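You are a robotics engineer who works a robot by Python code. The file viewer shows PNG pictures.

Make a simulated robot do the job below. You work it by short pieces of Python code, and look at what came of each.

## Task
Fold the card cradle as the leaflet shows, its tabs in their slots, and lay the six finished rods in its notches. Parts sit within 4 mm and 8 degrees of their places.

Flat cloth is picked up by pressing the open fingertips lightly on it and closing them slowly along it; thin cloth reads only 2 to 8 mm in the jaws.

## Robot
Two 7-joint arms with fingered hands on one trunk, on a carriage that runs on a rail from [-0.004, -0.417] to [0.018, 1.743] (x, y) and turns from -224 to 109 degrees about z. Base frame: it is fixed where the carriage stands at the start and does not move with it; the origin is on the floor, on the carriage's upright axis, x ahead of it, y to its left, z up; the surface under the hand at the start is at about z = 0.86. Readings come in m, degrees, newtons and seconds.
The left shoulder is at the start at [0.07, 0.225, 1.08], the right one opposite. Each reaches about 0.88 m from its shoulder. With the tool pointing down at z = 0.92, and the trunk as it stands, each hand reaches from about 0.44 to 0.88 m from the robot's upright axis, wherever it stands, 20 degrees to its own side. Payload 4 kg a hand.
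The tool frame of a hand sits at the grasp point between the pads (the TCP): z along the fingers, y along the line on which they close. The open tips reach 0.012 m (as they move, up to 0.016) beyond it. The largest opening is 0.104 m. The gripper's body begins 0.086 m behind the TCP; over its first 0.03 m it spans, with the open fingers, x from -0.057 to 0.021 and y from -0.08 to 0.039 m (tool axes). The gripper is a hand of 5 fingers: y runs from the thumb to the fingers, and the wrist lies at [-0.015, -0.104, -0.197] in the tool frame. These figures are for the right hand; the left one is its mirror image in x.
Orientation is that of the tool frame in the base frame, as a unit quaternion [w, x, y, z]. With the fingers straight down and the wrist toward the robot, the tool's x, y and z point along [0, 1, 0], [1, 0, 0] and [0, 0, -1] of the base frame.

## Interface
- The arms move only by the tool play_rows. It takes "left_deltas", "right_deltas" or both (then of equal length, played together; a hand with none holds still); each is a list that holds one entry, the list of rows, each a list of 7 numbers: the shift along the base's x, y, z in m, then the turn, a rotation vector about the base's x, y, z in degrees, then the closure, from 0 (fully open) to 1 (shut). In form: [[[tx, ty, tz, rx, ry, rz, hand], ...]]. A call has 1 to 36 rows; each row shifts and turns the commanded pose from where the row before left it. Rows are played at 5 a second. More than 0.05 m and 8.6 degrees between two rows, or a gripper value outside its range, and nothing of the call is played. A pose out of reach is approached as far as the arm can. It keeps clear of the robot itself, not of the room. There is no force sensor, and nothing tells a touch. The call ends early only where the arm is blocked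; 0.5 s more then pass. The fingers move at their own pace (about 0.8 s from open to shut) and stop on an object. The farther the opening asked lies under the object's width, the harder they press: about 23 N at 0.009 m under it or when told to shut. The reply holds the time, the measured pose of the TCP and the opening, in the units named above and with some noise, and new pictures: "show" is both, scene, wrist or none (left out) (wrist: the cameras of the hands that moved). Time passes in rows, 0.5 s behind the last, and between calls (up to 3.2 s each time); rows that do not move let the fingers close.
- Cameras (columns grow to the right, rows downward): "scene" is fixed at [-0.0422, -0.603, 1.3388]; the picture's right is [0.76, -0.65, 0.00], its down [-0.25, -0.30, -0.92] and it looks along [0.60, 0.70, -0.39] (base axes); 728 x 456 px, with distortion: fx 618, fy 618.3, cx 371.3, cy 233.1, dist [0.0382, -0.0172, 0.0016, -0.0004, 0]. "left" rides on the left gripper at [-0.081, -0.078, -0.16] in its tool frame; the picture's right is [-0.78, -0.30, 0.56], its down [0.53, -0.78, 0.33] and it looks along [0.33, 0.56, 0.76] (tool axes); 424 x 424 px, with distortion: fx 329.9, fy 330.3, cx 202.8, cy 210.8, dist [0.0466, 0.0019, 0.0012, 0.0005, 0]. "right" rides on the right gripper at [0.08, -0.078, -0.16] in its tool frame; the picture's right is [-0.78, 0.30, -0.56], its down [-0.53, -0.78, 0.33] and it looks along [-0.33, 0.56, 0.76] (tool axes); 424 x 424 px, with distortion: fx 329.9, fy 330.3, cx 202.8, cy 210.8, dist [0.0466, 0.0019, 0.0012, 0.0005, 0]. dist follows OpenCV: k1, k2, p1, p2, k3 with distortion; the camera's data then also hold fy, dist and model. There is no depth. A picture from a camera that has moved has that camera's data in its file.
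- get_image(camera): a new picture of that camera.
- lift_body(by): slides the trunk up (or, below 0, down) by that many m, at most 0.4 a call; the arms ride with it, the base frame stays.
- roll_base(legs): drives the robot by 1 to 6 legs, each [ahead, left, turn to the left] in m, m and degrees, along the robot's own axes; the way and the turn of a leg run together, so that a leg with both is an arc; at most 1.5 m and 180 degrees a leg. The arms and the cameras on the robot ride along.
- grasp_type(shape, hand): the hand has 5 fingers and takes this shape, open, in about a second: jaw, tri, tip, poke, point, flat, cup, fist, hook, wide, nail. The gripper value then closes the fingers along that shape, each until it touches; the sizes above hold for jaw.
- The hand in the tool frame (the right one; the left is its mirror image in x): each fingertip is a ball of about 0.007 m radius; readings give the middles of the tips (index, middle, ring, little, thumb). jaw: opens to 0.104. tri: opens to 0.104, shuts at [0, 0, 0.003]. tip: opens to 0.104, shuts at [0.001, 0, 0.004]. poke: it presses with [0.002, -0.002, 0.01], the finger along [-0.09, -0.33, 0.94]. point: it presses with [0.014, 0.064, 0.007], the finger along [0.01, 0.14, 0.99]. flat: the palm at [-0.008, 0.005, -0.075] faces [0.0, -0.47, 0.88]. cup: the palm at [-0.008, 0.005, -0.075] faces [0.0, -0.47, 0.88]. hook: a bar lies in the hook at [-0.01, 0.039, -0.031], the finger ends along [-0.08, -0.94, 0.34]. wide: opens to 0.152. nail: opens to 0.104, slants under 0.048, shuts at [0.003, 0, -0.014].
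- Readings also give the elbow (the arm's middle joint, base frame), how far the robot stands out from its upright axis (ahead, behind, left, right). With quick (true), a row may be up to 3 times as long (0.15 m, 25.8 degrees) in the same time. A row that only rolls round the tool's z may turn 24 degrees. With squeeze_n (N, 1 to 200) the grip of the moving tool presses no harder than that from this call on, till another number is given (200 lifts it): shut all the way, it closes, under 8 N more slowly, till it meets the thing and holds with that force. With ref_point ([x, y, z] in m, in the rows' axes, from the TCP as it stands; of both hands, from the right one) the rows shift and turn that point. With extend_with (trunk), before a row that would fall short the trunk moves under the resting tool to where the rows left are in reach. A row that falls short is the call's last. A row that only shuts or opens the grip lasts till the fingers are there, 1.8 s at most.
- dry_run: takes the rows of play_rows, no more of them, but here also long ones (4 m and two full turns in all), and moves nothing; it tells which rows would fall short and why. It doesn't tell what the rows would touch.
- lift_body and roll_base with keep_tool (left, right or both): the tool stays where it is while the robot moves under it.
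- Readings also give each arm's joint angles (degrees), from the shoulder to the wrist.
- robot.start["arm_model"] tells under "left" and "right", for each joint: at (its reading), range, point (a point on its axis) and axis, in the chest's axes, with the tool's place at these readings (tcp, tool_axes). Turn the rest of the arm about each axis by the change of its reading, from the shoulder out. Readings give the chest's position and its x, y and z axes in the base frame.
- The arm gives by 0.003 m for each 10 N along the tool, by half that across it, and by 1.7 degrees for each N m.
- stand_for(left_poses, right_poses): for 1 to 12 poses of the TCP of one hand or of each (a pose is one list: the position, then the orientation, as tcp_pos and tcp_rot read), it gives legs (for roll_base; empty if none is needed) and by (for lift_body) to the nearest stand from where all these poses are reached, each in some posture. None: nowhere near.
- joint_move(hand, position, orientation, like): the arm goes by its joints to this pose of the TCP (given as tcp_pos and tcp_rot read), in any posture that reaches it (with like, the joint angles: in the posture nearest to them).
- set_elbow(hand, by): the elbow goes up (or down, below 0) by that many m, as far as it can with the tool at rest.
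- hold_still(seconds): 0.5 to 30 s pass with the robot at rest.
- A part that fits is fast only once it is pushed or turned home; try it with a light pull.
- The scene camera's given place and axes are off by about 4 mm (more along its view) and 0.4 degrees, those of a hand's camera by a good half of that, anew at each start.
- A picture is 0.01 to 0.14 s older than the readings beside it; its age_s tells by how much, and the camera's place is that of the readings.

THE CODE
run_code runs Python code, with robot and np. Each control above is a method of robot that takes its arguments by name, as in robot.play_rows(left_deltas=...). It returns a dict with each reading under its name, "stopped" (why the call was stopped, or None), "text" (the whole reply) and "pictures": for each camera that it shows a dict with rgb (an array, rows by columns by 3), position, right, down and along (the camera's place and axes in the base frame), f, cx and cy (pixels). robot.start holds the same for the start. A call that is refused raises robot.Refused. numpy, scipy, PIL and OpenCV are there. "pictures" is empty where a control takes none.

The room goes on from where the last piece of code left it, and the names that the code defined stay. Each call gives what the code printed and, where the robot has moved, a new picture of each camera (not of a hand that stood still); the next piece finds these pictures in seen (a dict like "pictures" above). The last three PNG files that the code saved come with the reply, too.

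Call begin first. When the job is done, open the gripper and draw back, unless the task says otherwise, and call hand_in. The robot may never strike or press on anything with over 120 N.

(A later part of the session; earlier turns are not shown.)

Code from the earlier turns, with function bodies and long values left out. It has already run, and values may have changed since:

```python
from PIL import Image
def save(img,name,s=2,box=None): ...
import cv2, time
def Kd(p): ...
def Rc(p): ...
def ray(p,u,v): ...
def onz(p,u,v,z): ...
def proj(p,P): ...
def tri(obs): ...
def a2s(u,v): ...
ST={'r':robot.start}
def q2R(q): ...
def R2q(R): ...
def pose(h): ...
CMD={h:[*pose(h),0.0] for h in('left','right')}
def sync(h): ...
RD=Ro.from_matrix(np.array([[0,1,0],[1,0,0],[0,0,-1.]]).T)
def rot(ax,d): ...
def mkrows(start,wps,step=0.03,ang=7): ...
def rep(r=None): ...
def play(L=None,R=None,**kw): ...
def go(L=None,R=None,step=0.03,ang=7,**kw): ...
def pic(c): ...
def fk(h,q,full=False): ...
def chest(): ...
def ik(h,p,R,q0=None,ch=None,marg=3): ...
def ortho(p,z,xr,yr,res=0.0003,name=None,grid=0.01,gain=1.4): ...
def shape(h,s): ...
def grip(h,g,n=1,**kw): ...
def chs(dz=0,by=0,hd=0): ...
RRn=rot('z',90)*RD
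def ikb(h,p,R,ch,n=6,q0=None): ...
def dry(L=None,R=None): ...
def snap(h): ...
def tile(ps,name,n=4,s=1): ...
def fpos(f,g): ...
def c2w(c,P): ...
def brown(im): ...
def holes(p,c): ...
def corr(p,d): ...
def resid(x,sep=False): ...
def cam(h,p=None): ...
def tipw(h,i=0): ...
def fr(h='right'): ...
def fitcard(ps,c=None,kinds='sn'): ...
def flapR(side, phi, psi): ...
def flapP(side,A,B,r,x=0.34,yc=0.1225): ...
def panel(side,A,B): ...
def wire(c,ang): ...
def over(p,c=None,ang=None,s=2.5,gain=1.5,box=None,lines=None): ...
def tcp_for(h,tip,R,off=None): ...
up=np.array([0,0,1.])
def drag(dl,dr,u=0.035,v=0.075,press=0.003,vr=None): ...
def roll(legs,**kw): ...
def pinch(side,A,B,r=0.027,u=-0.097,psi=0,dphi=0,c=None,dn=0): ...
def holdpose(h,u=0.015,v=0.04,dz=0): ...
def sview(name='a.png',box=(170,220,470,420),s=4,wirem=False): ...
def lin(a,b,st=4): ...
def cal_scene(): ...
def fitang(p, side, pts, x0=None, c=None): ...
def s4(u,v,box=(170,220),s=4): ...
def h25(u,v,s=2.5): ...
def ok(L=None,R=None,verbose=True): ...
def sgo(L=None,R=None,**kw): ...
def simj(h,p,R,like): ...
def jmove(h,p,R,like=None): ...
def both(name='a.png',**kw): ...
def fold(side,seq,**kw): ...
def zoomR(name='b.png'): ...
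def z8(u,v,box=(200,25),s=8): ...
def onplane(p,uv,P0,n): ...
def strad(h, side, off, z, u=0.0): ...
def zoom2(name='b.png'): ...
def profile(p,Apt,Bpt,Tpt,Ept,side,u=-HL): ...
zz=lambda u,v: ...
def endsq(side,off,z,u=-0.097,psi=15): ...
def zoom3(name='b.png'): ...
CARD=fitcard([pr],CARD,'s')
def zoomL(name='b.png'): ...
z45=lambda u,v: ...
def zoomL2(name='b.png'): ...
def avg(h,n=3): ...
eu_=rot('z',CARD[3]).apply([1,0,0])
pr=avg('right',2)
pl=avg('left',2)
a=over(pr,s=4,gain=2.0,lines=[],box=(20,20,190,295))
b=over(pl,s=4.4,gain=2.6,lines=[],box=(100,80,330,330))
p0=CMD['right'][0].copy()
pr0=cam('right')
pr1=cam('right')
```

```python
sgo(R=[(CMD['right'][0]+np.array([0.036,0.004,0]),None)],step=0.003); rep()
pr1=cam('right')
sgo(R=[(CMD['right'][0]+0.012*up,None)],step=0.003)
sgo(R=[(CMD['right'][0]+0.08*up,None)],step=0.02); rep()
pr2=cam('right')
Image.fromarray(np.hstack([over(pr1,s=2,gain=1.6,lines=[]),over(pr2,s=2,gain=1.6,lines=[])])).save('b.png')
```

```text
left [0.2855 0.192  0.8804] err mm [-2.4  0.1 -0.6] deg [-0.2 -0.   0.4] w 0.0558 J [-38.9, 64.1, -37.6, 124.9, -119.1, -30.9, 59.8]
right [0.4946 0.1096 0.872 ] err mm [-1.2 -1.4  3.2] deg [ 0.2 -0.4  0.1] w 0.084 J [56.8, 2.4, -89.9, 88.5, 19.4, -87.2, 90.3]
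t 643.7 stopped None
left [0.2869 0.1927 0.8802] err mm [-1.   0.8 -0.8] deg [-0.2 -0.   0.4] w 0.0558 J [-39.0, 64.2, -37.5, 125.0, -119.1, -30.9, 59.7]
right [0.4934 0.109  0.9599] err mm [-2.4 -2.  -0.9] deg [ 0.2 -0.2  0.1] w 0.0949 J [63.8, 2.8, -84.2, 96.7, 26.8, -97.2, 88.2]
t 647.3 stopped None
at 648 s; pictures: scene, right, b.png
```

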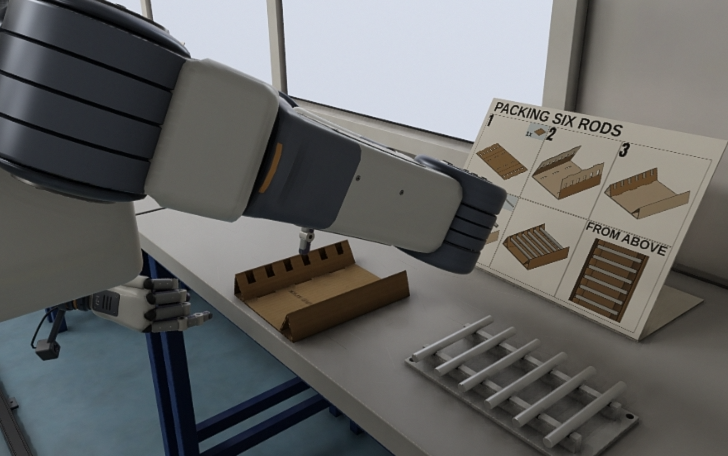

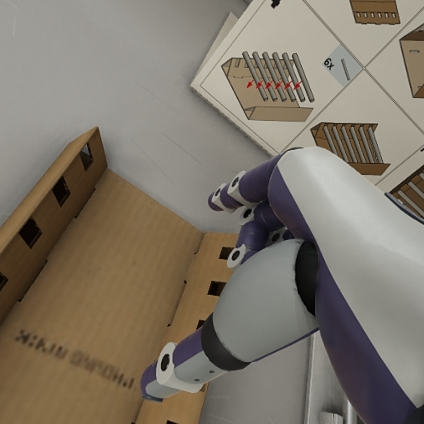

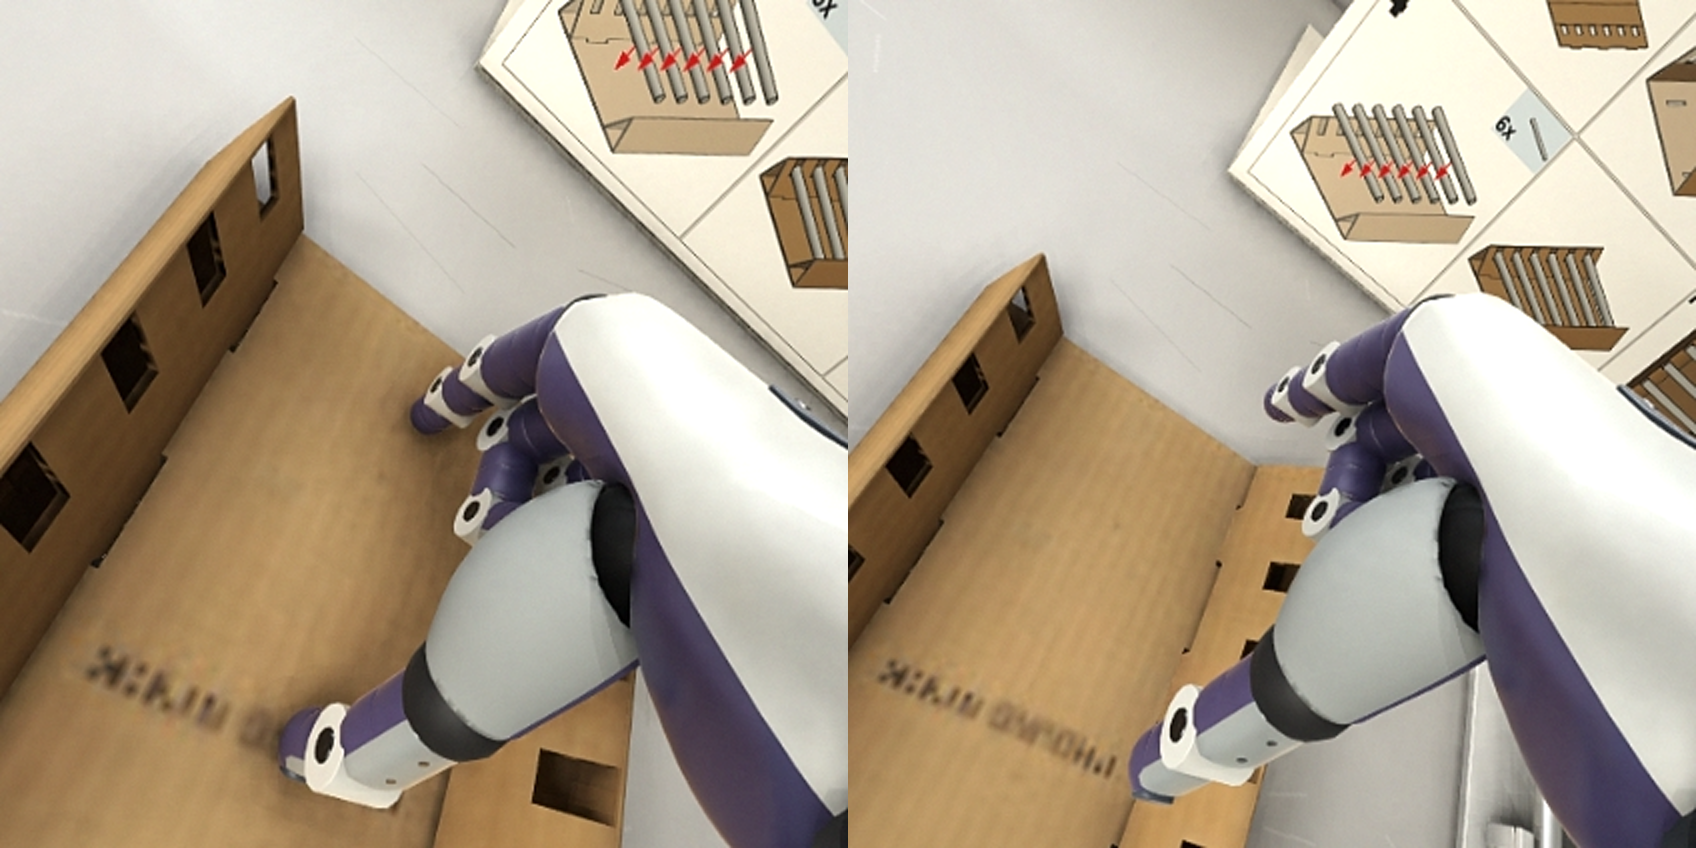

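```python
print(RRn.as_matrix().round(2)); 
am=robot.start['arm_model']['right']; print({k:(v if k!='joints' else [j['range'] for j in v]) for k,v in am.items()} if isinstance(am,dict) else am)
print(ST['r'].keys())
```

```text
[[-1.  0.  0.]
 [ 0.  1.  0.]
 [ 0.  0. -1.]]
{'at': [75.15, 53.99, -25.7, 105.51, 66.22, -113.21, 30.17], 'range': [[-66.0, 170.0], [-23.0, 147.0], [-147.0, 147.0], [2.0, 144.0], [-164.0, 164.0], [-115.0, 115.0], [-172.0, 172.0]], 'point': [[0.07, -0.155, 0.0], [0.07, -0.225, 0.0], [0.1279, -0.3075, -0.0154], [0.2746, -0.4949, -0.0356], [0.3293, -0.4619, 0.0469], [0.4157, -0.3614, 0.2194], [0.4488, -0.3614, 0.1755]], 'axis': [[0.0, -1.0, 0.0], [-0.2563, 0.0, -0.9666], [0.5683, -0.8089, -0.1507], [-0.5934, -0.5298, 0.6059], [0.3973, 0.4619, 0.793], [0.4013, -0.8645, 0.3025], [0.6019, -0.0001, -0.7986]], 'slides': [False, False, False, False, False, False, False], 'tcp': [0.5202, -0.3464, 0.0222], 'tool_axes': [[0.0, 1.0, -0.0001], [1.0, 0.0, 0.0001], [0.0001, -0.0001, -1.0]]}
dict_keys(['stopped', 'text', 'time_s', 'left_tcp_pos', 'left_tcp_rot', 'left_gripper_width', 'left_shape', 'left_fingertips', 'left_joint angles', 'left_elbow', 'right_tcp_pos', 'right_tcp_rot', 'right_gripper_width', 'right_shape', 'right_fingertips', 'right_joint angles', 'right_elbow', "right joints allow a turn about the tool's z of", 'trunk travel left (down, up)', 'robot x, y, heading', 'stands out', 'chest position', 'chest axes', 'pictures'])
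at 648 s; pictures: none, as the robot has not moved
```

```python
sgo(R=[(np.array([0.50,0.0,1.04]),RD)])
sgo(L=[(np.array([0.275,0.21,0.90]),None),(np.array([0.275,0.315,0.92]),flapR(1,20,0)),(np.array([0.28,0.33,0.93]),flapR(1,0,0))]); rep()
sgo(L=[(np.array([0.33,0.355,1.0]),rot('y',-45)*RD),(np.array([0.47,0.30,1.02]),rot('z',-40)*RD)]); rep()
pj=[0.47,0.28,1.08]; Rj=rot('z',-30)*RD
qj=simj('left',pj,Rj,[55,50,-45,115,70,-90,0])
```

```text
left [0.2783 0.3285 0.9298] err mm [-1.7 -1.5 -0.2] deg [-0.3  0.3  0.3] w 0.0558 J [-30.8, 54.3, -45.0, 97.2, -125.1, -101.2, 148.9]
right [ 0.5002 -0.002   1.0387] err mm [ 0.2 -2.  -1.3] deg [ 0.1 -0.1 -0. ] w 0.0949 J [68.2, 20.7, -75.3, 114.9, 35.9, -101.0, 81.1]
t 655.9 stopped None
left [0.4673 0.3003 1.0189] err mm [-2.7  0.3 -1.1] deg [0.1 0.2 0.1] w 0.0558 J [-33.2, 127.2, 1.6, 119.3, -53.3, 8.7, 154.5]
right [ 0.4979 -0.0015  1.0384] err mm [-2.1 -1.5 -1.6] deg [ 0.1 -0.2 -0. ] w 0.0949 J [68.3, 20.7, -75.3, 114.9, 36.0, -101.0, 81.1]
t 660.2 stopped None
[ 32.  70. -24. 125.  73. -72.  13.] 3.927874156466961e-05
0.0 tcp [0.47 0.3  1.02] wrist [0.4  0.38 1.22] elbow [0.2  0.49 1.44] cam [0.36 0.29 1.18]
0.12 tcp [0.51 0.31 1.07] wrist [0.39 0.4  1.23] elbow [0.16 0.52 1.42] cam [0.36 0.3  1.2 ]
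0.25 tcp [0.55 0.34 1.12] wrist [0.37 0.41 1.24] elbow [0.12 0.54 1.4 ] cam [0.38 0.31 1.21]
0.38 tcp [0.56 0.38 1.15] wrist [0.37 0.42 1.24] elbow [0.1  0.55 1.36] cam [0.39 0.32 1.22]
0.5 tcp [0.56 0.41 1.15] wrist [0.36 0.42 1.25] elbow [0.09 0.56 1.32] cam [0.41 0.32 1.22]
0.62 tcp [0.55 0.42 1.13] wrist [0.37 0.41 1.25] elbow [0.09 0.56 1.28] cam [0.41 0.32 1.22]
0.75 tcp [0.53 0.4  1.1 ] wrist [0.37 0.39 1.25] elbow [0.1  0.56 1.24] cam [0.41 0.3  1.22]
0.88 tcp [0.51 0.34 1.08] wrist [0.38 0.37 1.26] elbow [0.12 0.55 1.21] cam [0.39 0.27 1.22]
1.0 tcp [0.47 0.28 1.08] wrist [0.39 0.35 1.28] elbow [0.15 0.54 1.18] cam [0.36 0.25 1.24]
at 660 s; pictures: scene, right, left
```

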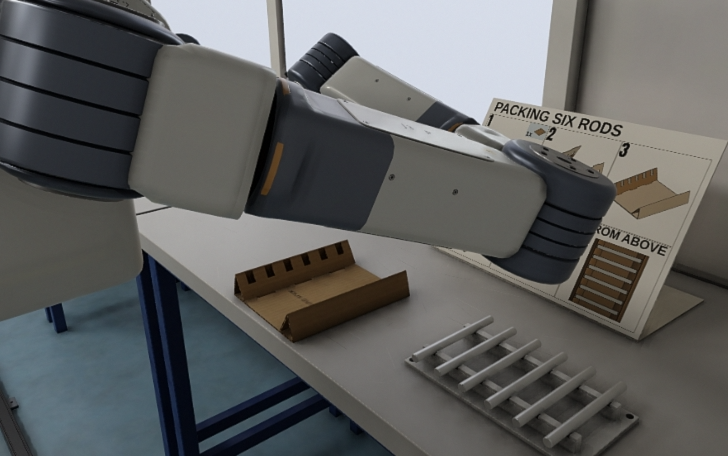

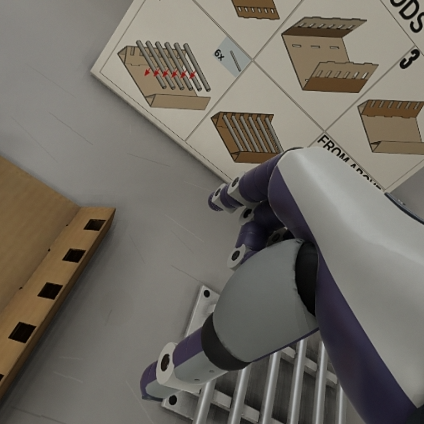

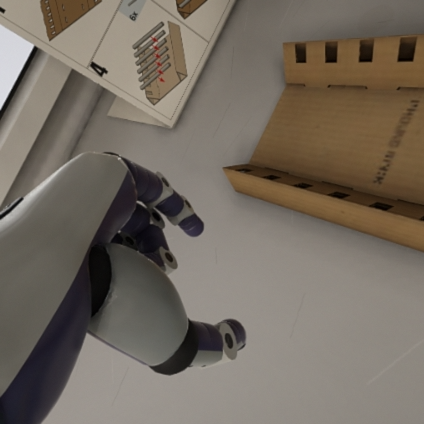

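```python
jmove('left',pj,Rj,qj)
c,A=chest()
for by in (0.0,0.1,0.2):
  for dz in (0,-0.1):
    ch=(c+np.array([0,by,dz]),A)
    print('base y',by,'dz',dz)
    for nm,R in (('+90',rot('z',90)*RD),('-90',rot('z',-90)*RD)):
        out=[]
        for y in (-0.14,-0.335):
            q,e=ik('right',[0.505,y,0.89],R,[55,30,-60,100,30,-90,90+(-70 if nm=='-90' else 60)],ch)
            P,T,pts=fk('right',q,True)
            out.append((q.round().astype(int).tolist(),round(e,1),(A@pts[3]+ch[0]).round(2).tolist()))
        print('  ',nm,out)
```

```text
left [0.4717 0.2789 1.0785] err mm [0. 0. 0.] deg [0. 0. 0.] w 0.0561 J [33.1, 70.5, -24.6, 125.1, 73.7, -71.2, 13.4]
right [ 0.4998 -0.0018  1.0373] err mm [-0.2 -1.8 -2.7] deg [ 0.1 -0.1 -0. ] w 0.0949 J [68.9, 20.8, -75.7, 115.0, 36.5, -100.9, 81.5]
t 665.9 stopped None
base y 0.0 dz 0
   +90 [([61, 46, -80, 92, 100, -55, -56], np.float64(0.0), [0.29, -0.46, 1.15]), ([54, 61, -70, 80, 114, -67, -85], np.float64(0.0), [0.22, -0.52, 1.17])]
   -90 [([17, -20, -12, 92, -56, -112, 85], np.float64(10.3), [0.18, -0.11, 0.98]), ([53, 47, -73, 99, 40, -112, 137], np.float64(0.0), [0.27, -0.46, 1.13])]
base y 0.0 dz -0.1
   +90 [([66, 49, -73, 100, 101, -65, -47], np.float64(0.0), [0.29, -0.47, 1.08]), ([59, 65, -62, 88, 113, -77, -75], np.float64(0.0), [0.21, -0.53, 1.1])]
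   -90 [([18, -20, -16, 106, -62, -112, 74], np.float64(47.1), [0.19, -0.11, 0.88]), ([81, 52, -93, 106, 60, -112, 143], np.float64(0.0), [0.3, -0.48, 1.14])]
base y 0.1 dz 0
   +90 [([55, 55, -73, 89, 106, -61, -70], np.float64(0.0), [0.25, -0.4, 1.16]), ([48, 62, -59, 65, 114, -79, -98], np.float64(0.0), [0.21, -0.42, 1.17])]
   -90 [([18, -12, -4, 97, -52, -112, 76], np.float64(0.0), [0.19, -0.05, 0.97]), ([27, 46, -33, 96, 17, -111, 109], np.float64(0.0), [0.2, -0.36, 1.07])]
base y 0.1 dz -0.1
   +90 [([100, 58, -119, 96, 132, -52, -73], np.float64(0.0), [0.27, -0.41, 1.2]), ([49, 65, -45, 73, 110, -90, -88], np.float64(0.0), [0.2, -0.43, 1.08])]
   -90 [([88, 37, -102, 104, 71, -111, 157], np.float64(0.0), [0.35, -0.32, 1.16]), ([61, 62, -68, 104, 46, -112, 124], np.float64(0.0), [0.23, -0.42, 1.09])]
base y 0.2 dz 0
   +90 [([49, 61, -63, 80, 111, -70, -84], np.float64(0.0), [0.22, -0.32, 1.16]), ([66, 59, -86, 38, -50, 86, 61], np.float64(0.0), [0.25, -0.31, 1.2])]
   -90 [([52, 47, -71, 99, 39, -112, 136], np.float64(0.0), [0.27, -0.26, 1.13]), ([20, 45, -14, 88, 10, -102, 92], np.float64(0.0), [0.17, -0.26, 1.05])]
base y 0.2 dz -0.1
   +90 [([50, 63, -50, 87, 108, -82, -74], np.float64(0.0), [0.21, -0.32, 1.08]), ([52, 60, -37, 50, 100, -104, -104], np.float64(0.0), [0.22, -0.32, 1.08])]
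   -90 [([80, 52, -93, 106, 60, -112, 143], np.float64(0.0), [0.29, -0.28, 1.14]), ([34, 60, -29, 96, 29, -110, 99], np.float64(0.0), [0.19, -0.32, 1.04])]
at 666 s; pictures: scene, left
```

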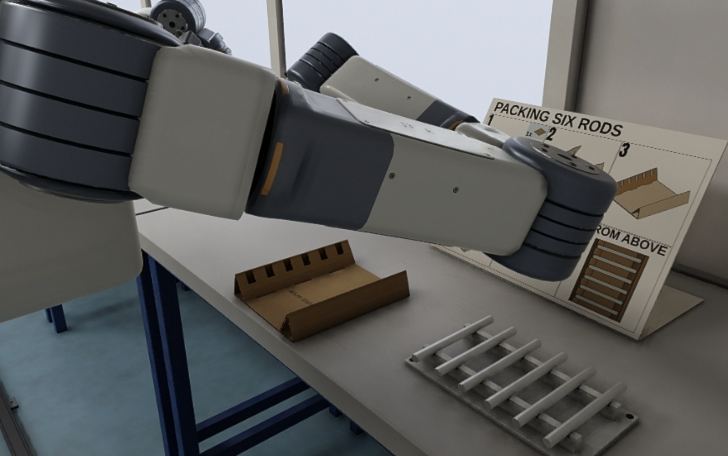

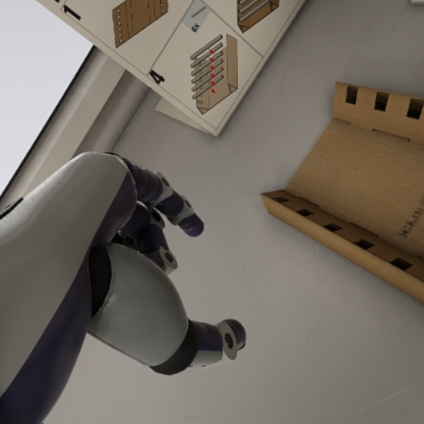

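```python
roll([[0,0.1,0]])
sgo(R=[(np.array([0.46,-0.18,1.08]),rot('z',-35)*RD)]); rep()
pA=cam('right')
sgo(R=[(np.array([0.52,-0.30,1.04]),rot('z',0)*RD)]); rep()
pB=cam('right')
Image.fromarray(np.hstack([over(pA,s=2,gain=1.4,lines=[]),over(pB,s=2,gain=1.4,lines=[])])).save('b.png')
```

```text
[-0.0003, 0.0978, 0.1] [0.0019, 0.1, 1.2749] None
left [0.4713 0.3771 1.0805] err mm [-0.7 -3.2  1.4] deg [0.3 0.  0. ] w 0.0561 J [32.9, 70.6, -24.6, 125.1, 73.6, -70.9, 13.4]
right [ 0.4625 -0.1804  1.0801] err mm [ 2.5 -0.4  0.1] deg [-0.  -0.2 -0.1] w 0.0949 J [66.8, 61.7, -63.9, 133.5, 48.1, -107.4, 94.3]
t 672.7 stopped None
left [0.4711 0.3774 1.0805] err mm [-0.9 -2.9  1.4] deg [0.3 0.  0. ] w 0.0561 J [32.9, 70.6, -24.6, 125.1, 73.6, -70.9, 13.4]
right [ 0.5207 -0.3016  1.0388] err mm [ 0.7 -1.6 -1.2] deg [ 0.2 -0.2 -0.2] w 0.0949 J [58.4, 82.1, -63.2, 113.7, 62.6, -56.3, 38.0]
t 675.3 stopped None
at 676 s; pictures: scene, right, left, b.png
```

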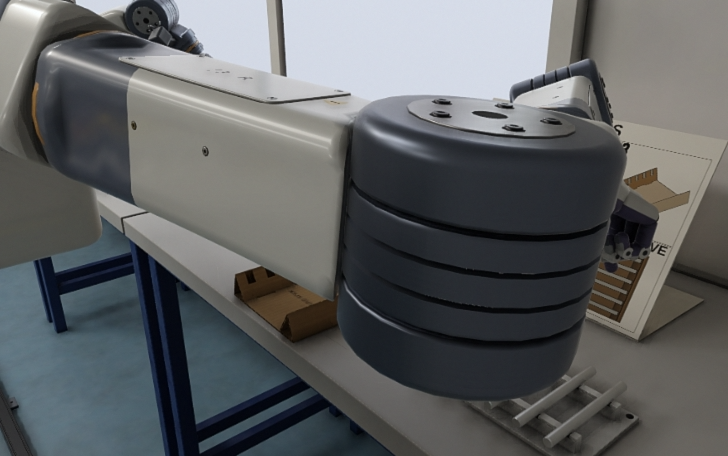

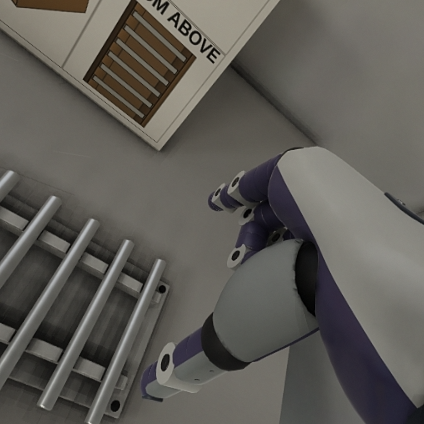

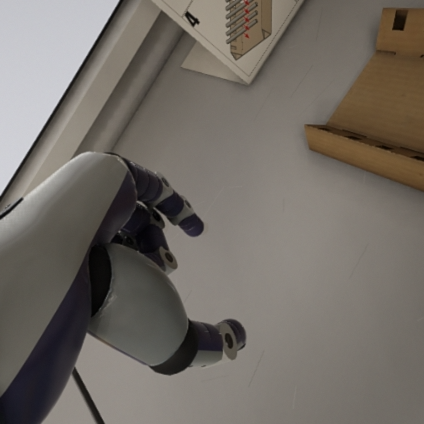

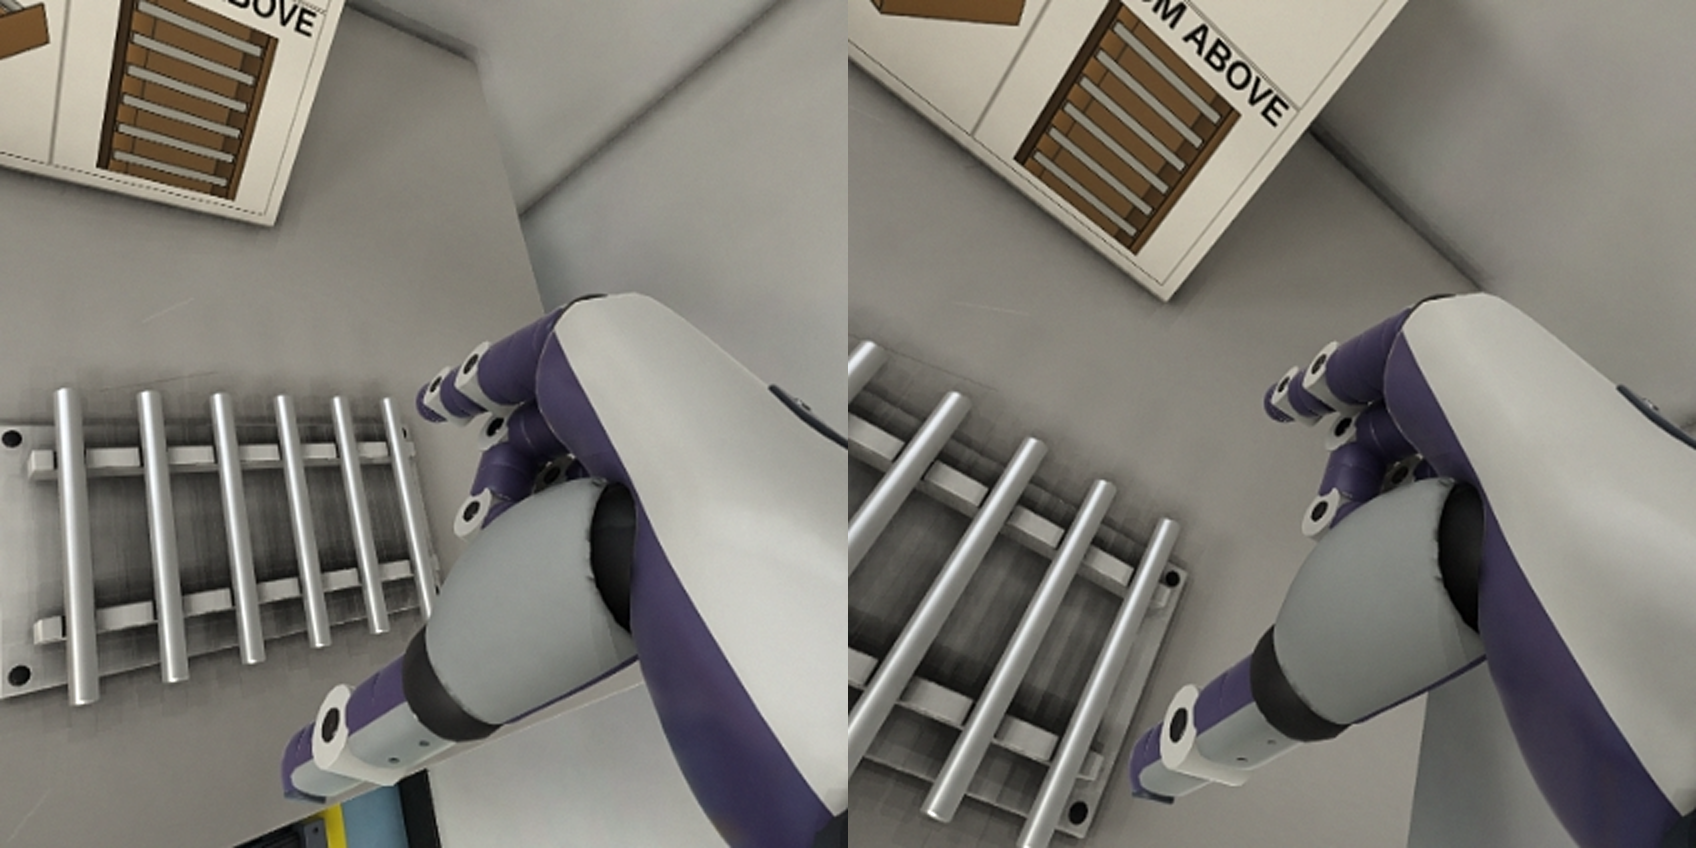

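```python
print('table corner',onz(pA,240,30,0.861),onz(pA,260,107,0.861),'floor line',onz(pA,262,107,0.0),onz(pA,385,2,0.0), onz(pA,202,395,0.0))
sgo(R=[(np.array([0.47,-0.30,1.04]),rot('z',20)*RD)]); rep(); pC=cam('right')
sgo(R=[(np.array([0.56,-0.24,1.02]),rot('z',90)*RD)]); rep(); pD=cam('right')
Image.fromarray(np.hstack([over(pC,s=2,gain=1.4,lines=[]),over(pD,s=2,gain=1.4,lines=[])])).save('b.png')
print(ST['r']['right_elbow'])
```

```text
table corner [ 0.9901 -0.5753  0.861 ] [ 0.7958 -0.5694  0.861 ] floor line [ 1.5974 -1.7259  0.    ] [ 3.9575 -5.0603  0.    ] [ 0.1058 -0.8415  0.    ]
left [0.4711 0.3774 1.0804] err mm [-0.9 -2.9  1.3] deg [0.3 0.  0. ] w 0.0561 J [32.9, 70.6, -24.6, 125.1, 73.6, -70.9, 13.4]
right [ 0.4681 -0.3012  1.0406] err mm [-1.9 -1.2  0.6] deg [ 0.1 -0.1  0.2] w 0.0949 J [55.9, 92.0, -63.9, 116.6, 83.4, -45.5, 6.7]
t 679.1 stopped None
left [0.4715 0.3774 1.0803] err mm [-0.5 -2.9  1.2] deg [0.3 0.  0. ] w 0.0561 J [32.8, 70.5, -24.6, 125.1, 73.5, -70.8, 13.4]
right [ 0.5612 -0.2409  1.0174] err mm [ 1.2 -0.9 -2.6] deg [ 0.  -0.2 -0. ] w 0.0949 J [66.3, 56.6, -62.9, 73.5, 111.7, -84.1, -77.5]
t 682.3 stopped None
[0.2584, -0.4021, 1.2056]
at 683 s; pictures: scene, right, b.png
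```

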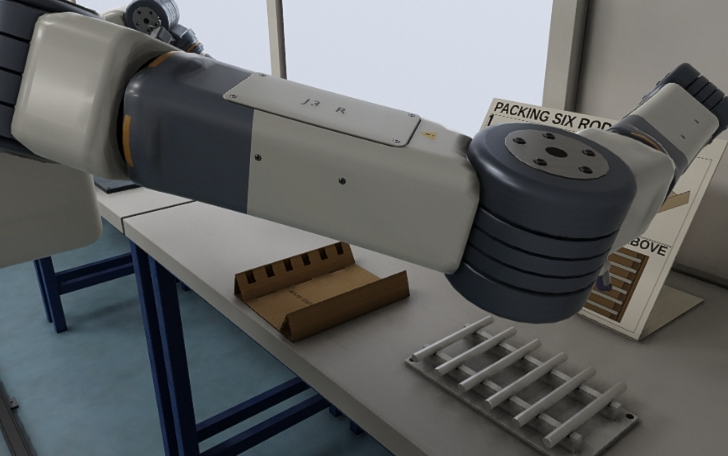

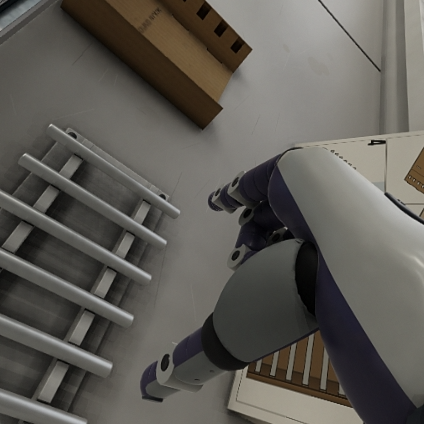

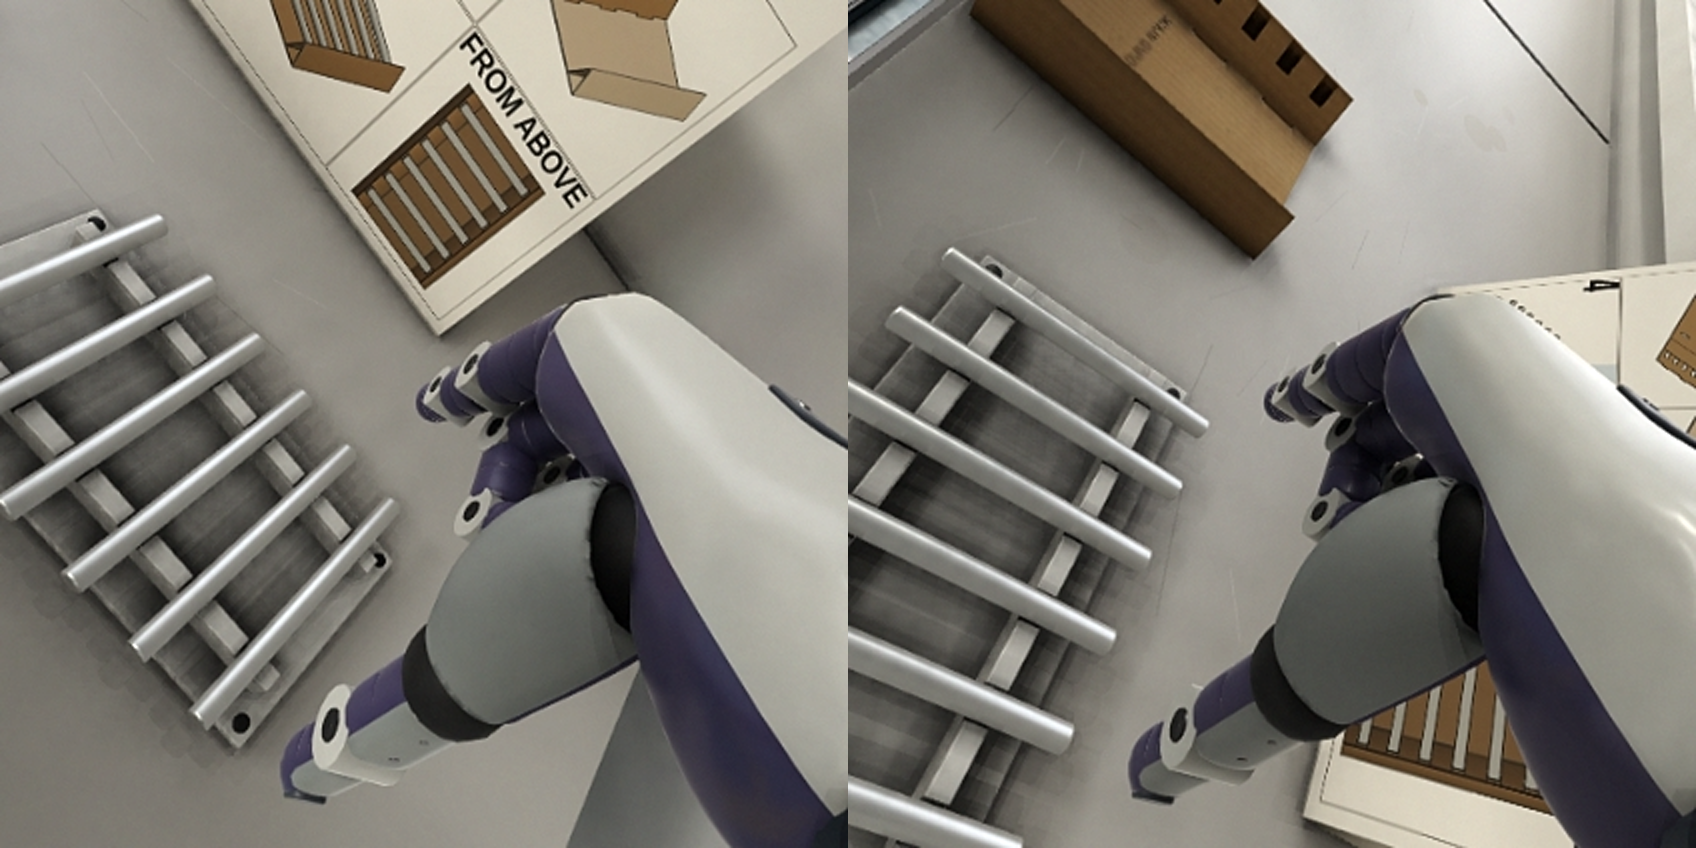

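```python
h2=lambda u,v:((u+.5)/2-.5,(v+.5)/2-.5)
far={0:[(pA,64,390),(pC,162,222),(pD,358,430)],1:[(pA,148,392),(pB,26,343),(pC,211,282),(pD,331,490)],2:[(pA,220,395),(pB,110,395),(pC,258,340),(pD,300,558)],3:[(pA,285,396),(pB,185,440),(pC,305,396),(pD,264,642)],4:[(pA,340,398),(pB,257,482),(pC,350,450),(pD,220,742)],5:[(pA,388,399),(pB,322,520),(pC,395,503)]}
near={0:[(pA,85,702),(pD,98,257)],1:[(pA,176,680),(pD,43,316)],2:[(pA,253,660),(pC,4,510)],3:[(pA,320,644),(pC,70,583)],4:[(pA,379,630),(pB,87,818),(pC,138,652)]}
def tri2(obs):
    A=np.zeros((3,3));b=np.zeros(3)
    for p,u,v in obs:
        d=ray(p,*h2(u,v)); d=d/np.linalg.norm(d); M=np.eye(3)-np.outer(d,d); A+=M; b+=M@np.array(p['position'])
    X=np.linalg.solve(A,b); return X,[np.round(proj(p,[X])[0]-h2(u,v),1).tolist() for p,u,v in obs]
for k in far: print('far',k,*tri2(far[k]))
for k in near: print('near',k,*tri2(near[k]))
```

```text
far 0 [ 0.5844 -0.1326  0.8908] [[0.3, -0.2], [-0.6, -0.3], [-0.1, 0.3]]
far 1 [ 0.5831 -0.1722  0.8922] [[-0.2, 0.1], [1.3, 1.2], [-0.5, -0.9], [0.2, 0.1]]
far 2 [ 0.5813 -0.2117  0.8932] [[-0.1, 0.2], [1.1, 0.6], [-0.6, -1.0], [-0.2, 0.3]]
far 3 [ 0.5806 -0.2516  0.8939] [[-0.7, 0.4], [2.6, 0.8], [-0.6, -0.9], [-0.0, -0.6]]
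far 4 [ 0.5807 -0.2918  0.8926] [[-0.6, -0.0], [1.9, 0.8], [-0.6, -0.2], [0.5, -1.1]]
far 5 [ 0.5808 -0.3312  0.8921] [[-0.1, -0.2], [1.4, 0.4], [-1.2, -0.5]]
near 0 [ 0.4349 -0.1316  0.8919] [[-0.0, -0.0], [-0.0, 0.0]]
near 1 [ 0.4339 -0.1713  0.8913] [[0.1, 0.5], [0.5, 0.3]]
near 2 [ 0.4346 -0.2114  0.8891] [[-0.0, 0.0], [-0.0, 0.0]]
near 3 [ 0.4339 -0.2512  0.8885] [[-0.1, 0.4], [0.5, -0.2]]
near 4 [ 0.4333 -0.2907  0.8898] [[0.2, 0.6], [1.9, -1.6], [-1.3, -0.1]]
at 683 s; pictures: none, as the robot has not moved
```

```python
def rodlines(p,c,d,Lh,r):
    c=np.array(c,float); d=np.array(d,float); d/=np.linalg.norm(d)
    w=np.array(p['position'])-c; w-=d*(w@d); D=np.linalg.norm(w); w/=D; n=np.cross(d,w)
    s=r/D; k=np.sqrt(1-s*s); out=[]
    for sg in(-1,1):
        o=r*(s*w+sg*k*n); out.append(np.array([c-Lh*d+o,c+Lh*d+o]))
    th=np.linspace(0,2*np.pi,17)
    for sg in(-1,1): out.append(np.array([c+sg*Lh*d+r*(np.cos(t)*w+np.sin(t)*n) for t in th]))
    return out
RODS=[np.array([0.5085-0.0004*i,-0.1318-0.04*i,0.891]) for i in range(6)]; RDIR=rot('z',-0.5).apply([1,0,0]); RL=0.074; RR=0.0055
def rover(p,s=4,box=None,gain=1.4): return over(p,s=s,gain=gain,box=box,lines=sum([rodlines(p,c,RDIR,RL,RR) for c in RODS],[]))
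Image.fromarray(rover(pA,6,(10,180,230,365))).save('a.png'); Image.fromarray(rover(pC,5,(0,95,210,380))).save('b.png'); Image.fromarray(rover(pD,5,(0,115,200,424))).save('c.png')
```

```text
at 683 s; pictures: a.png, b.png, c.png
```

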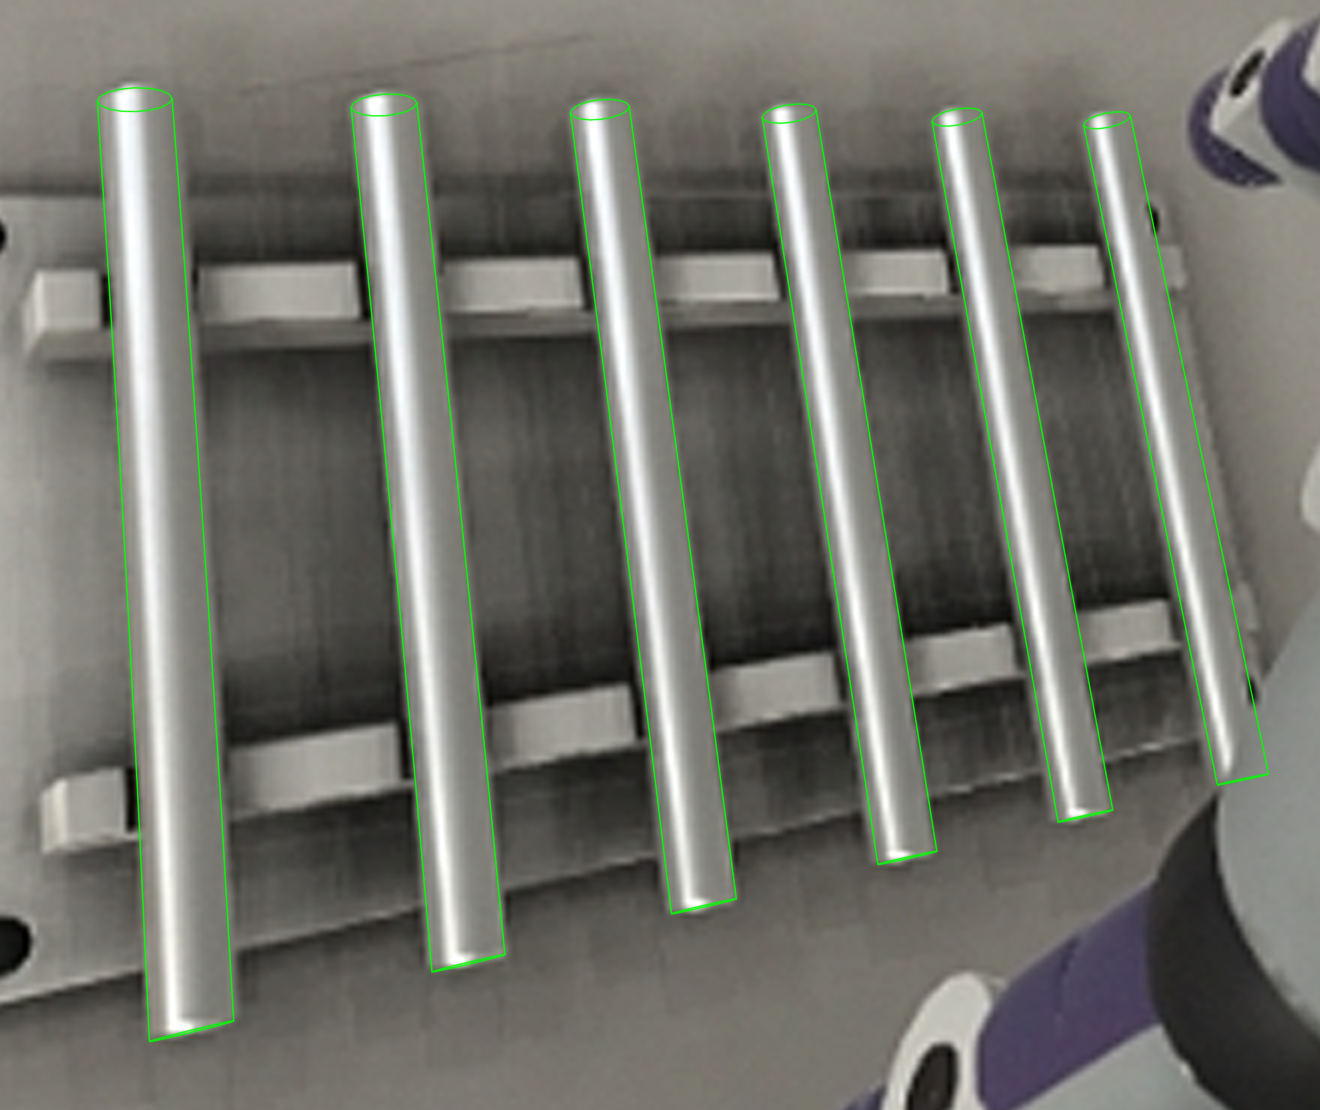

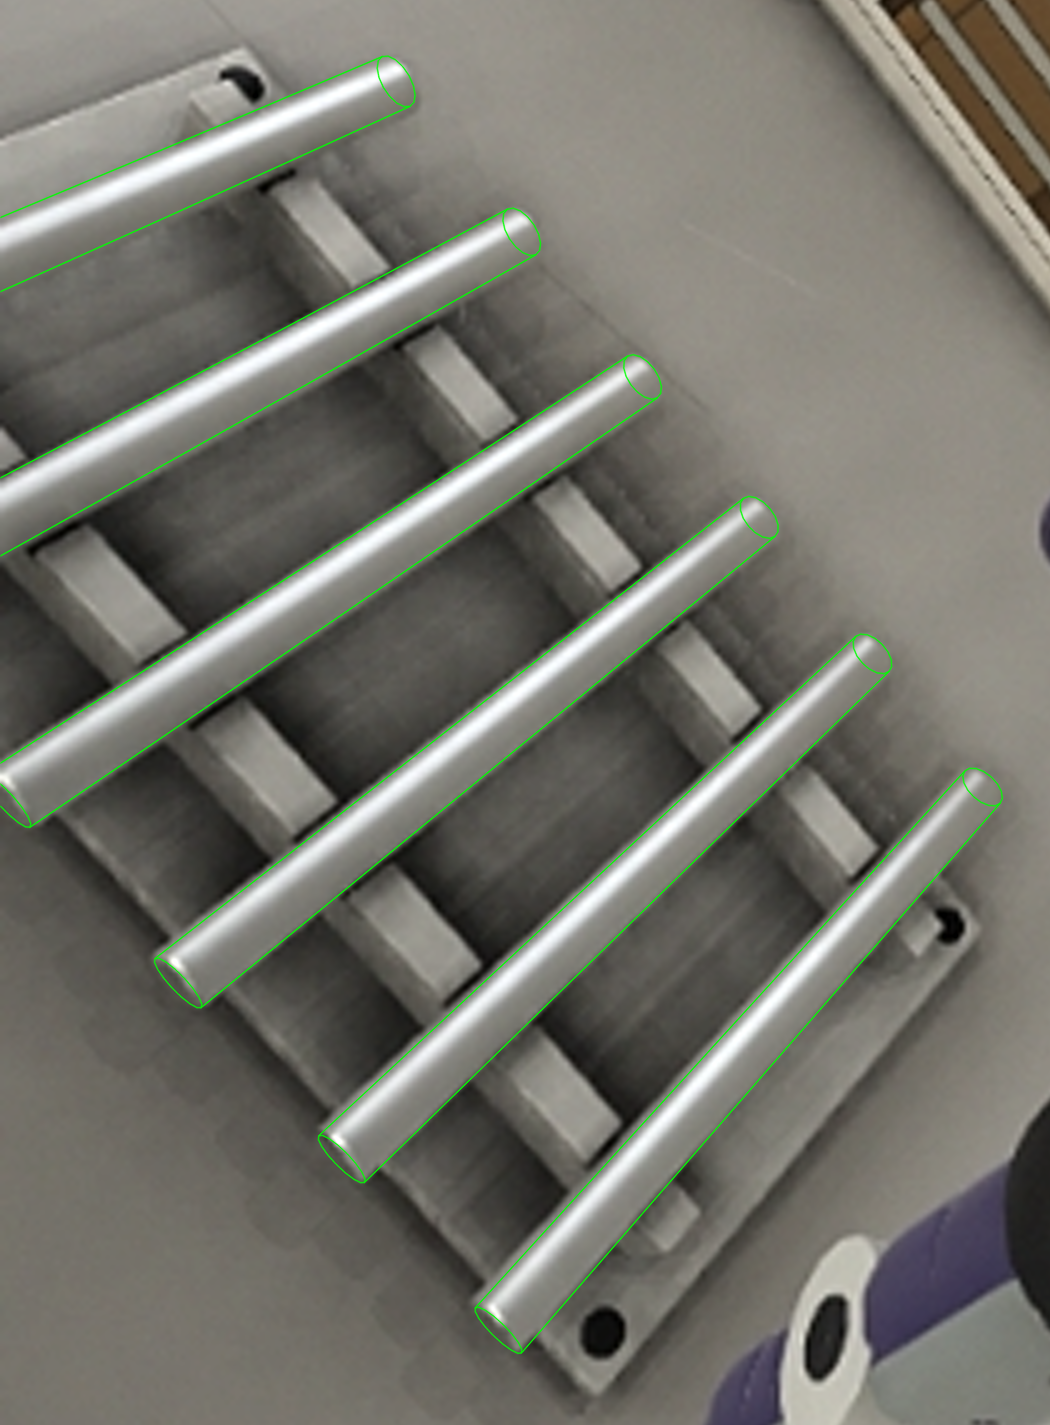

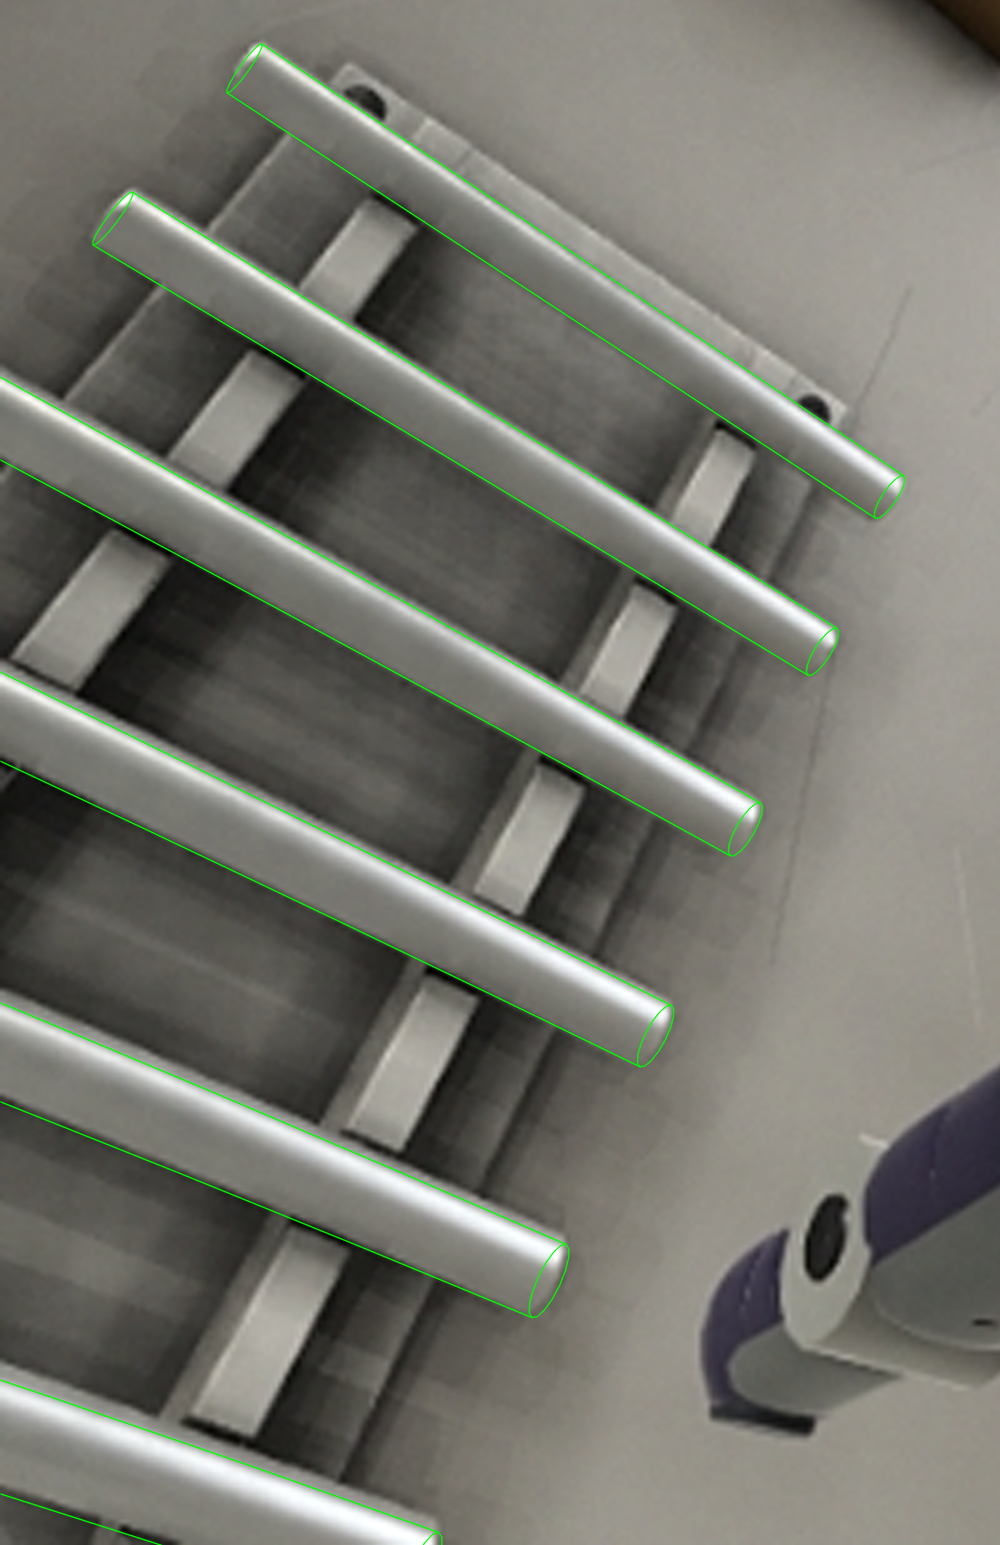

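```python
shape('right','tri')
def toolplane(p,x0=0.004,yr=(-0.06,0.06),zr=(-0.07,0.02),res=0.0002,gain=1.8):
    P,R=pose('right')
    ys=np.arange(yr[0],yr[1],res); zs=np.arange(zr[0],zr[1],res); Z,Y=np.meshgrid(zs,ys,indexing='ij')
    pts=P+R.apply(np.stack([np.full(Z.size,x0),Y.ravel(),Z.ravel()],1)); uv=proj(p,pts).astype('f4')
    im=np.clip(cv2.remap(p['rgb'],uv[:,0].reshape(Z.shape),uv[:,1].reshape(Z.shape),cv2.INTER_CUBIC)*gain,0,255).astype('u1')
    for c,col in((0,(0,255,0)),(-0.035,(255,0,0)),(0.035,(255,0,0))):
        cv2.circle(im,(int((c-yr[0])/res),int((0.003-zr[0])/res)),int(0.006/res),col,1)
    return im
ims=[]
for g in (0.78,0.885):
    grip('right',g,2); p=cam('right'); ims.append(toolplane(p)); P,R=pose('right')
    print(g,ST['r']['right_gripper_width'],ST['r']['right_fingertips'])
Image.fromarray(np.hstack(ims)).save('b.png')
```

```text
0.78 0.0224 [[0.0094, 0.0177, 0.0044], [-0.0099, 0.0181, 0.0037], [-0.0254, -0.007, -0.0551], [-0.0358, -0.0086, -0.0615], [0.0, -0.0196, 0.0037]]
0.885 0.0104 [[0.0078, 0.0099, 0.0029], [-0.0095, 0.0116, 0.0022], [-0.0253, -0.0078, -0.057], [-0.0356, -0.0083, -0.0634], [0.001, -0.0071, 0.0024]]
at 689 s; pictures: scene, right, b.png
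```

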